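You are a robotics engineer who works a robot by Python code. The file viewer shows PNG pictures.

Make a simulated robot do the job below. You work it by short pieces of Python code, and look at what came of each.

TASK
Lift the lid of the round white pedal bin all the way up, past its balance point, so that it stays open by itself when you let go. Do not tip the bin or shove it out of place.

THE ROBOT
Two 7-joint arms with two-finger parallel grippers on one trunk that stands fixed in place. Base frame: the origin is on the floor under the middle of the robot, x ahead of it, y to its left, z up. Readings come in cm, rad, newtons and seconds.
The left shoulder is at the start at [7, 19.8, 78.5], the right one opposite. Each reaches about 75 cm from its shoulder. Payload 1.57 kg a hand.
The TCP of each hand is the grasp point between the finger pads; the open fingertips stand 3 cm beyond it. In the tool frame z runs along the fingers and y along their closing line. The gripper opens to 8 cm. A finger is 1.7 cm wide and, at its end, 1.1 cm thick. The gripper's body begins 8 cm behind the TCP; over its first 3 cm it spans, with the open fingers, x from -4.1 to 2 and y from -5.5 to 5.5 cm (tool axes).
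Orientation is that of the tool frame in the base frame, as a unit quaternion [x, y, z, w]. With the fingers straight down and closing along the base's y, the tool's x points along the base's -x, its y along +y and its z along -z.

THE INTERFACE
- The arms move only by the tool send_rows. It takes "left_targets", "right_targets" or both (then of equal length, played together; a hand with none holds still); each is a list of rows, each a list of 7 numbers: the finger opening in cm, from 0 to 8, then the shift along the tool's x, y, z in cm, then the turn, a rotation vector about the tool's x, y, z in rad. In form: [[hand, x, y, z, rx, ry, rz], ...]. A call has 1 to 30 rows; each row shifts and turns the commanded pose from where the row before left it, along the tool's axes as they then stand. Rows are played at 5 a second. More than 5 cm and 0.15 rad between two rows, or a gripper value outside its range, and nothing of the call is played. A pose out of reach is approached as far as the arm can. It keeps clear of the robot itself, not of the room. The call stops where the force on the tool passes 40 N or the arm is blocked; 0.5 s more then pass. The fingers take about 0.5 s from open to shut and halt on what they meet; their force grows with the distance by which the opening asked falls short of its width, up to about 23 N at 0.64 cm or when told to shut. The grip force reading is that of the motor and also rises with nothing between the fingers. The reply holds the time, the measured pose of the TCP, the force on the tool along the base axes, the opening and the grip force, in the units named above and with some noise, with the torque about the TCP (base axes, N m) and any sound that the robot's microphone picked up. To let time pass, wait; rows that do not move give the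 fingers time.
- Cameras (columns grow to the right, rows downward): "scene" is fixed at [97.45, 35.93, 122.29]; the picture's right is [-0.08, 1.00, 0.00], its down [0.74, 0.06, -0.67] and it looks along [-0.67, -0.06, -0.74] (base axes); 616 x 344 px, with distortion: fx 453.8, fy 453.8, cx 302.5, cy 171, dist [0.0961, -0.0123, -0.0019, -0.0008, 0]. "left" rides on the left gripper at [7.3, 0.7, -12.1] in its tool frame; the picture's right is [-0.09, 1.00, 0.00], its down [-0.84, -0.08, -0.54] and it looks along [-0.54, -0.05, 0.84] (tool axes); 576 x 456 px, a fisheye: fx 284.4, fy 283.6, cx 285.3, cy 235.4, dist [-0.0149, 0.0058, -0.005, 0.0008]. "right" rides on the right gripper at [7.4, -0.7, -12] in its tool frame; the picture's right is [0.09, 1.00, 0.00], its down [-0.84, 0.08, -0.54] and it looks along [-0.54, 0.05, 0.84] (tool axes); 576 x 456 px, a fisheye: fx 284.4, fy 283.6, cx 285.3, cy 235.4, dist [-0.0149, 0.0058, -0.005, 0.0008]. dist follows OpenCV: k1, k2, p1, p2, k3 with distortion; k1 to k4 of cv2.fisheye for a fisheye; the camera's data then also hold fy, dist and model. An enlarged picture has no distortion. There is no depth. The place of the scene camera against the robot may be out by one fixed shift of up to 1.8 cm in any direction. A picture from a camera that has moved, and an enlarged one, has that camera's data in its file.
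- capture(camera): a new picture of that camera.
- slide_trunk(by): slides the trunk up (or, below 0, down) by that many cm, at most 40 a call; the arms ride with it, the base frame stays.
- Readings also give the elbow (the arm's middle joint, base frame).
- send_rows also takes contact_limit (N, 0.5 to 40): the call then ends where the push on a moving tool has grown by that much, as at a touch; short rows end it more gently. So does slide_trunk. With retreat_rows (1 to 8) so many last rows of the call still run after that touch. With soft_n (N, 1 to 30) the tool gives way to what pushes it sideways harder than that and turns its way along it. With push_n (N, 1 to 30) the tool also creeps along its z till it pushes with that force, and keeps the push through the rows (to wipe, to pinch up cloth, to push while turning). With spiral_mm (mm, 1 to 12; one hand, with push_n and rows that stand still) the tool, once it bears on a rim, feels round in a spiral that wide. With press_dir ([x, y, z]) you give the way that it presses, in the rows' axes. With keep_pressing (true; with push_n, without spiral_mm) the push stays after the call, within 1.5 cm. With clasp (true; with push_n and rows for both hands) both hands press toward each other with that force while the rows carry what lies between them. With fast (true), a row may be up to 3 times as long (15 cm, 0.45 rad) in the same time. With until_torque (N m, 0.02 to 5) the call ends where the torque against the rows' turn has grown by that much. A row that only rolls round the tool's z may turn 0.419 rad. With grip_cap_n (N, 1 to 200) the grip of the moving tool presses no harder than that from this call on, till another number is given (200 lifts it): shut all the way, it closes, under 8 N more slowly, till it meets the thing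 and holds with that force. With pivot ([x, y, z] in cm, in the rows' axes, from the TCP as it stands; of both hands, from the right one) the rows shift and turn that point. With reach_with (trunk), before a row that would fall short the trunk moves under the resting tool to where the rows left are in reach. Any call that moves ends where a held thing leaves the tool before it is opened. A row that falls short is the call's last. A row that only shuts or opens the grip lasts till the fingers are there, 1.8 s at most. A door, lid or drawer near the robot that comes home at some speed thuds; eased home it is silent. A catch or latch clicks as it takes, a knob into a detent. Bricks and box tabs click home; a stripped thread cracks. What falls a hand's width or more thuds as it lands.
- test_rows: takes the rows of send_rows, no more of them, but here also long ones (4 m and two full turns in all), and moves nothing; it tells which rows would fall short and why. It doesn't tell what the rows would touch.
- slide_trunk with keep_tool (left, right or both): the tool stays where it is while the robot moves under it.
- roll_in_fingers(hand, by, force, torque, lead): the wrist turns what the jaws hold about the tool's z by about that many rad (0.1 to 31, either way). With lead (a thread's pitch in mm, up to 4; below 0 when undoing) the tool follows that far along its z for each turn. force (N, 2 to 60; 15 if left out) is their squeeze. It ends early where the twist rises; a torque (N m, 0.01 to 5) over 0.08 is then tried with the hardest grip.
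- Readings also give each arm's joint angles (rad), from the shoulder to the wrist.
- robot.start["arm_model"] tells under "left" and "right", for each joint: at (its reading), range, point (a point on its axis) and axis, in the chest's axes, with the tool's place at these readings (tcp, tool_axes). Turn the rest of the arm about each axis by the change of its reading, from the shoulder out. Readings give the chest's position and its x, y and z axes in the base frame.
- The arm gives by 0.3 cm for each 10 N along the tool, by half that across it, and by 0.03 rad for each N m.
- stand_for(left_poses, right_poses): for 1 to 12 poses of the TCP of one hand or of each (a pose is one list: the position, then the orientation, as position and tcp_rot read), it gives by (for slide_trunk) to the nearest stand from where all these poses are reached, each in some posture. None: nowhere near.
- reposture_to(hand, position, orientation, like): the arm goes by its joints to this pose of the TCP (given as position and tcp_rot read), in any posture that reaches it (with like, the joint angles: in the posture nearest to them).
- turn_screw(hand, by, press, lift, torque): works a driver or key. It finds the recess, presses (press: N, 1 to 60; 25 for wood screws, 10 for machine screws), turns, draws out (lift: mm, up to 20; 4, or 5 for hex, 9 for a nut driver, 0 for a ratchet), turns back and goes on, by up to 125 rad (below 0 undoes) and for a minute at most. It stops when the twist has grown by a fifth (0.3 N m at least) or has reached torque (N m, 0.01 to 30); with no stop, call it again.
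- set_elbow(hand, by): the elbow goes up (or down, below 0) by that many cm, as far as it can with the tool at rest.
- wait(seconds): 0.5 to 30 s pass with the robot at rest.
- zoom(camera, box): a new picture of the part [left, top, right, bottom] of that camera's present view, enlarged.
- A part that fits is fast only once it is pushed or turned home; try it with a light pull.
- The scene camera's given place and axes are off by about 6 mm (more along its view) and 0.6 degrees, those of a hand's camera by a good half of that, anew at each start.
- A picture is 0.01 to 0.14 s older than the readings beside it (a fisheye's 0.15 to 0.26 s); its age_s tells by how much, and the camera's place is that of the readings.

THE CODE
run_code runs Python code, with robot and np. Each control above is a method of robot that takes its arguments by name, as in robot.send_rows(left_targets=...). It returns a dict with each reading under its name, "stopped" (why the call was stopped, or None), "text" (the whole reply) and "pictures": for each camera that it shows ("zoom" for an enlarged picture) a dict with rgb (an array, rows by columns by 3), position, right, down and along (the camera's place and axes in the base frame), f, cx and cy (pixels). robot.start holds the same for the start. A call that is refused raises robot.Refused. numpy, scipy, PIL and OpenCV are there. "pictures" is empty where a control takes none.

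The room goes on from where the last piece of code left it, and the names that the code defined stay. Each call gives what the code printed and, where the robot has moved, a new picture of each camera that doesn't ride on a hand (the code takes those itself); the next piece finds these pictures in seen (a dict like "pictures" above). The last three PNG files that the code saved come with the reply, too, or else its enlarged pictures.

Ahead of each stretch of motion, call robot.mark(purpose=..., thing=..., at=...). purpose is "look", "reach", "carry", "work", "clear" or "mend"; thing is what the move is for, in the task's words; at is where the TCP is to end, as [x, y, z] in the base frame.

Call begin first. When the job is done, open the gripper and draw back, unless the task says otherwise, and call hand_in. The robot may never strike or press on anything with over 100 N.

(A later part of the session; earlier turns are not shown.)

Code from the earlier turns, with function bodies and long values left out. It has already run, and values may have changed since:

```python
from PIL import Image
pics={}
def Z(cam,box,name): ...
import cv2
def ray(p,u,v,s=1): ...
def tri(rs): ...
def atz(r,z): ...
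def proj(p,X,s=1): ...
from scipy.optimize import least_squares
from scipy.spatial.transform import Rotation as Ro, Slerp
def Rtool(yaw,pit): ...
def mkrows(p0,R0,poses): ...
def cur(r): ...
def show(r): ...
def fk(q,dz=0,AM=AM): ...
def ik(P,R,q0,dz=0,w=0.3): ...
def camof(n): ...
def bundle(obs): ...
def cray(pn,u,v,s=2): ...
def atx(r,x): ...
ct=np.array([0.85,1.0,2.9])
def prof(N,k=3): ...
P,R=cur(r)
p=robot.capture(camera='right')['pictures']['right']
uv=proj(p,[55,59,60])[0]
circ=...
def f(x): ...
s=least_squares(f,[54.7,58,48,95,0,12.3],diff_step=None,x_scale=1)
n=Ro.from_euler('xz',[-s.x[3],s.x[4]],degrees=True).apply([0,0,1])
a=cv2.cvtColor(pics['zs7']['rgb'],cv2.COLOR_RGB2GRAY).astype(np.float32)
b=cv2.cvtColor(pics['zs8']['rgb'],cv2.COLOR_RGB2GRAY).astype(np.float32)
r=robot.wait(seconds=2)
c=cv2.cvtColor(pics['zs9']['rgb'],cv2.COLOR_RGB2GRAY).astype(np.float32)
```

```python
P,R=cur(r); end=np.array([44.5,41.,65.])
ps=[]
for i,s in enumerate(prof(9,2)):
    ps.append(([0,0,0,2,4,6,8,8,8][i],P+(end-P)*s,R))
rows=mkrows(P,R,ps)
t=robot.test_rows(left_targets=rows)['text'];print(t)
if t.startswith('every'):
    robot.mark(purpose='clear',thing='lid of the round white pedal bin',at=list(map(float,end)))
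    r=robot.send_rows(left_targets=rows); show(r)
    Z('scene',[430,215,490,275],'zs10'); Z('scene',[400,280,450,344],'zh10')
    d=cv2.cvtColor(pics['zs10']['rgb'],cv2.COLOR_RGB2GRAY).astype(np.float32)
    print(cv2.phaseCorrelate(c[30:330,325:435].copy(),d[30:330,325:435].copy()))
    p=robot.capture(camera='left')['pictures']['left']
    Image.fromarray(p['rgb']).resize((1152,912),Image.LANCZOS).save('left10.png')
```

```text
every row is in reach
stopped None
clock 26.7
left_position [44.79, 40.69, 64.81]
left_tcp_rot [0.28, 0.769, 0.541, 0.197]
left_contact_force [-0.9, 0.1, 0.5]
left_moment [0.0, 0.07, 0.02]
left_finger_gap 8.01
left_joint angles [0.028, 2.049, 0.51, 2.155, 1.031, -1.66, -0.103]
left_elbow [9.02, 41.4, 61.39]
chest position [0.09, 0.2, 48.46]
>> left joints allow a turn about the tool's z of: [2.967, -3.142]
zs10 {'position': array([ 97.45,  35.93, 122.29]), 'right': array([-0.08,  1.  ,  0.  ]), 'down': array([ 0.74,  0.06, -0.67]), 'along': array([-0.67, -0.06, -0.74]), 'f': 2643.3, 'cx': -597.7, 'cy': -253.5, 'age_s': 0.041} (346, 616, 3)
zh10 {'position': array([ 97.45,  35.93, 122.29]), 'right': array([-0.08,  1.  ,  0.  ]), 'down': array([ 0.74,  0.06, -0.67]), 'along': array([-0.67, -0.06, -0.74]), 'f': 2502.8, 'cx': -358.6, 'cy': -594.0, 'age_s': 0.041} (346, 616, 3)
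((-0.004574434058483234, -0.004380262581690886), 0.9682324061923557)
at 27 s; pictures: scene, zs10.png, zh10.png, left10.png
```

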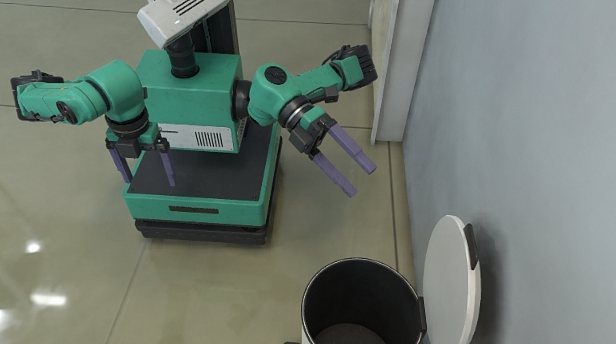

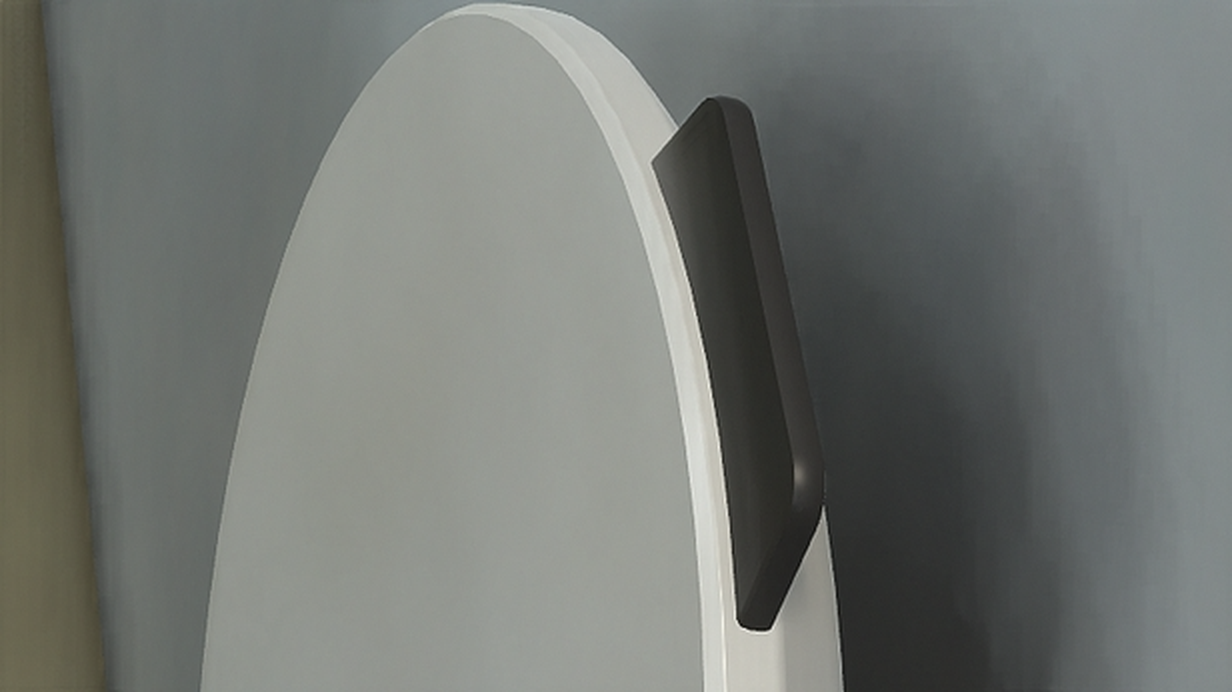

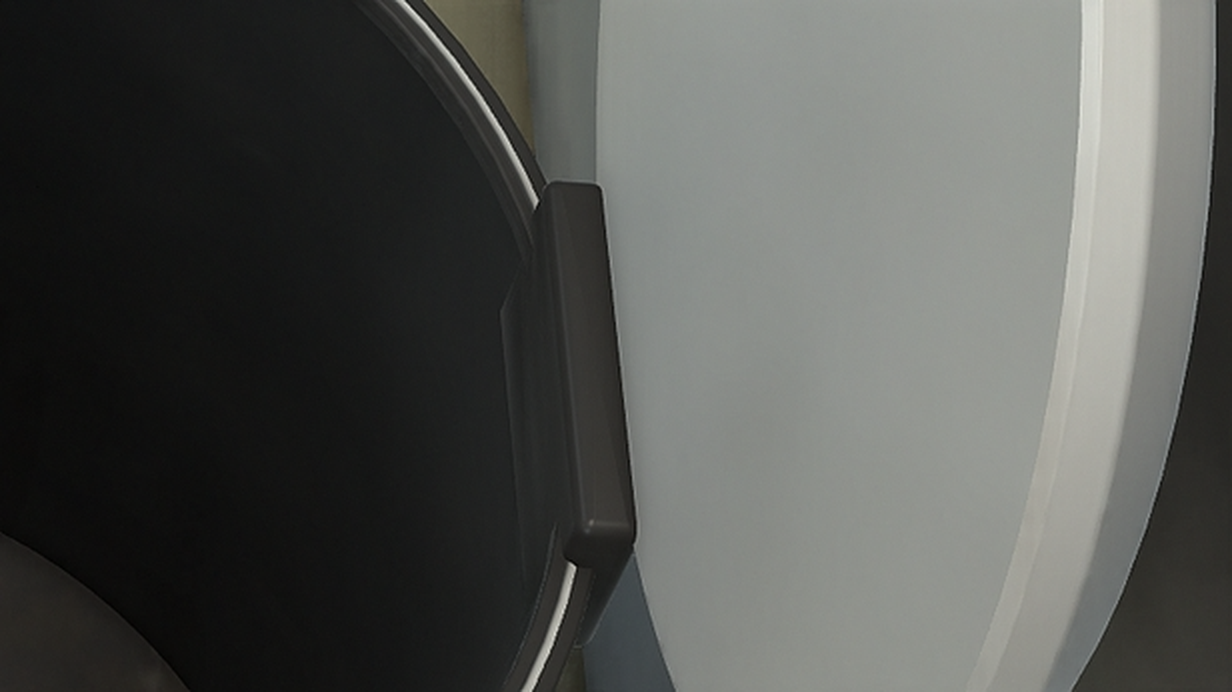

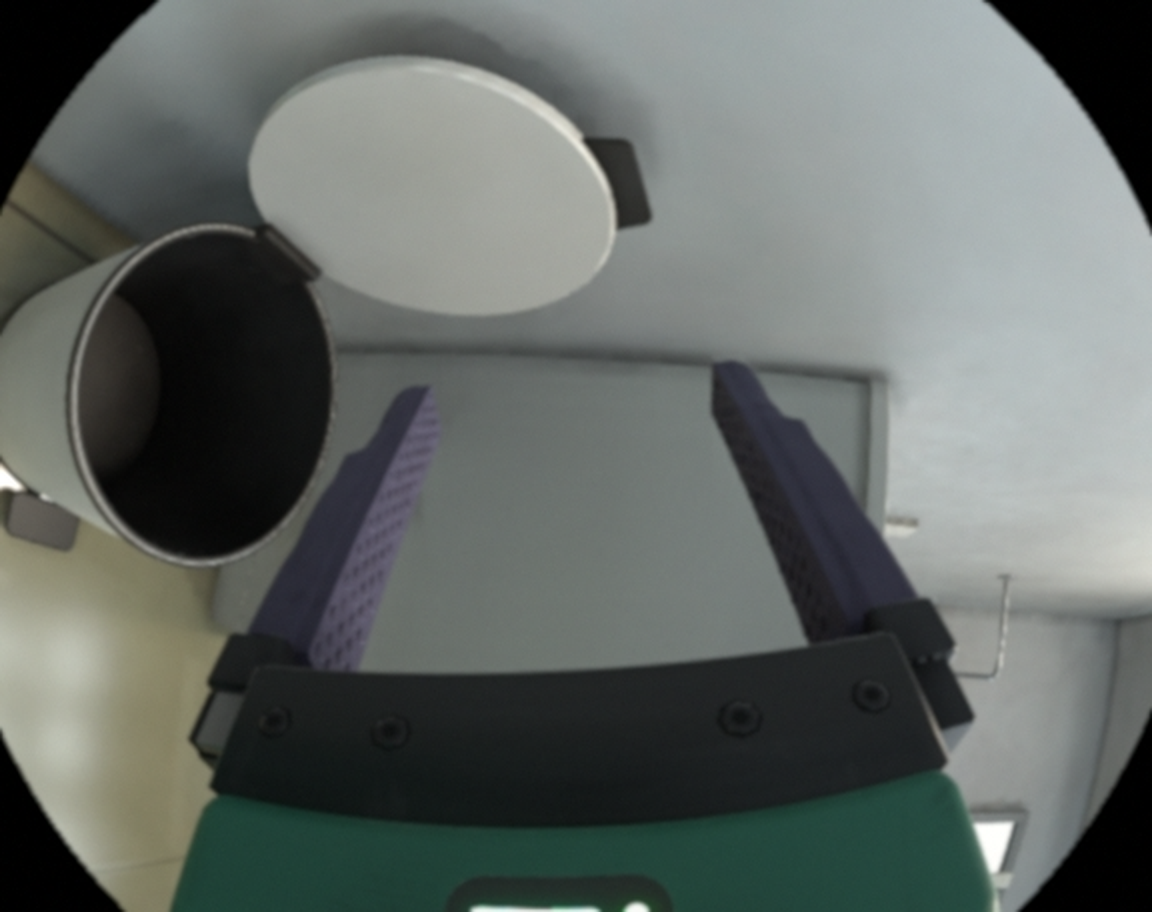

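Request:
hand_in()

```text
Handed in.
```

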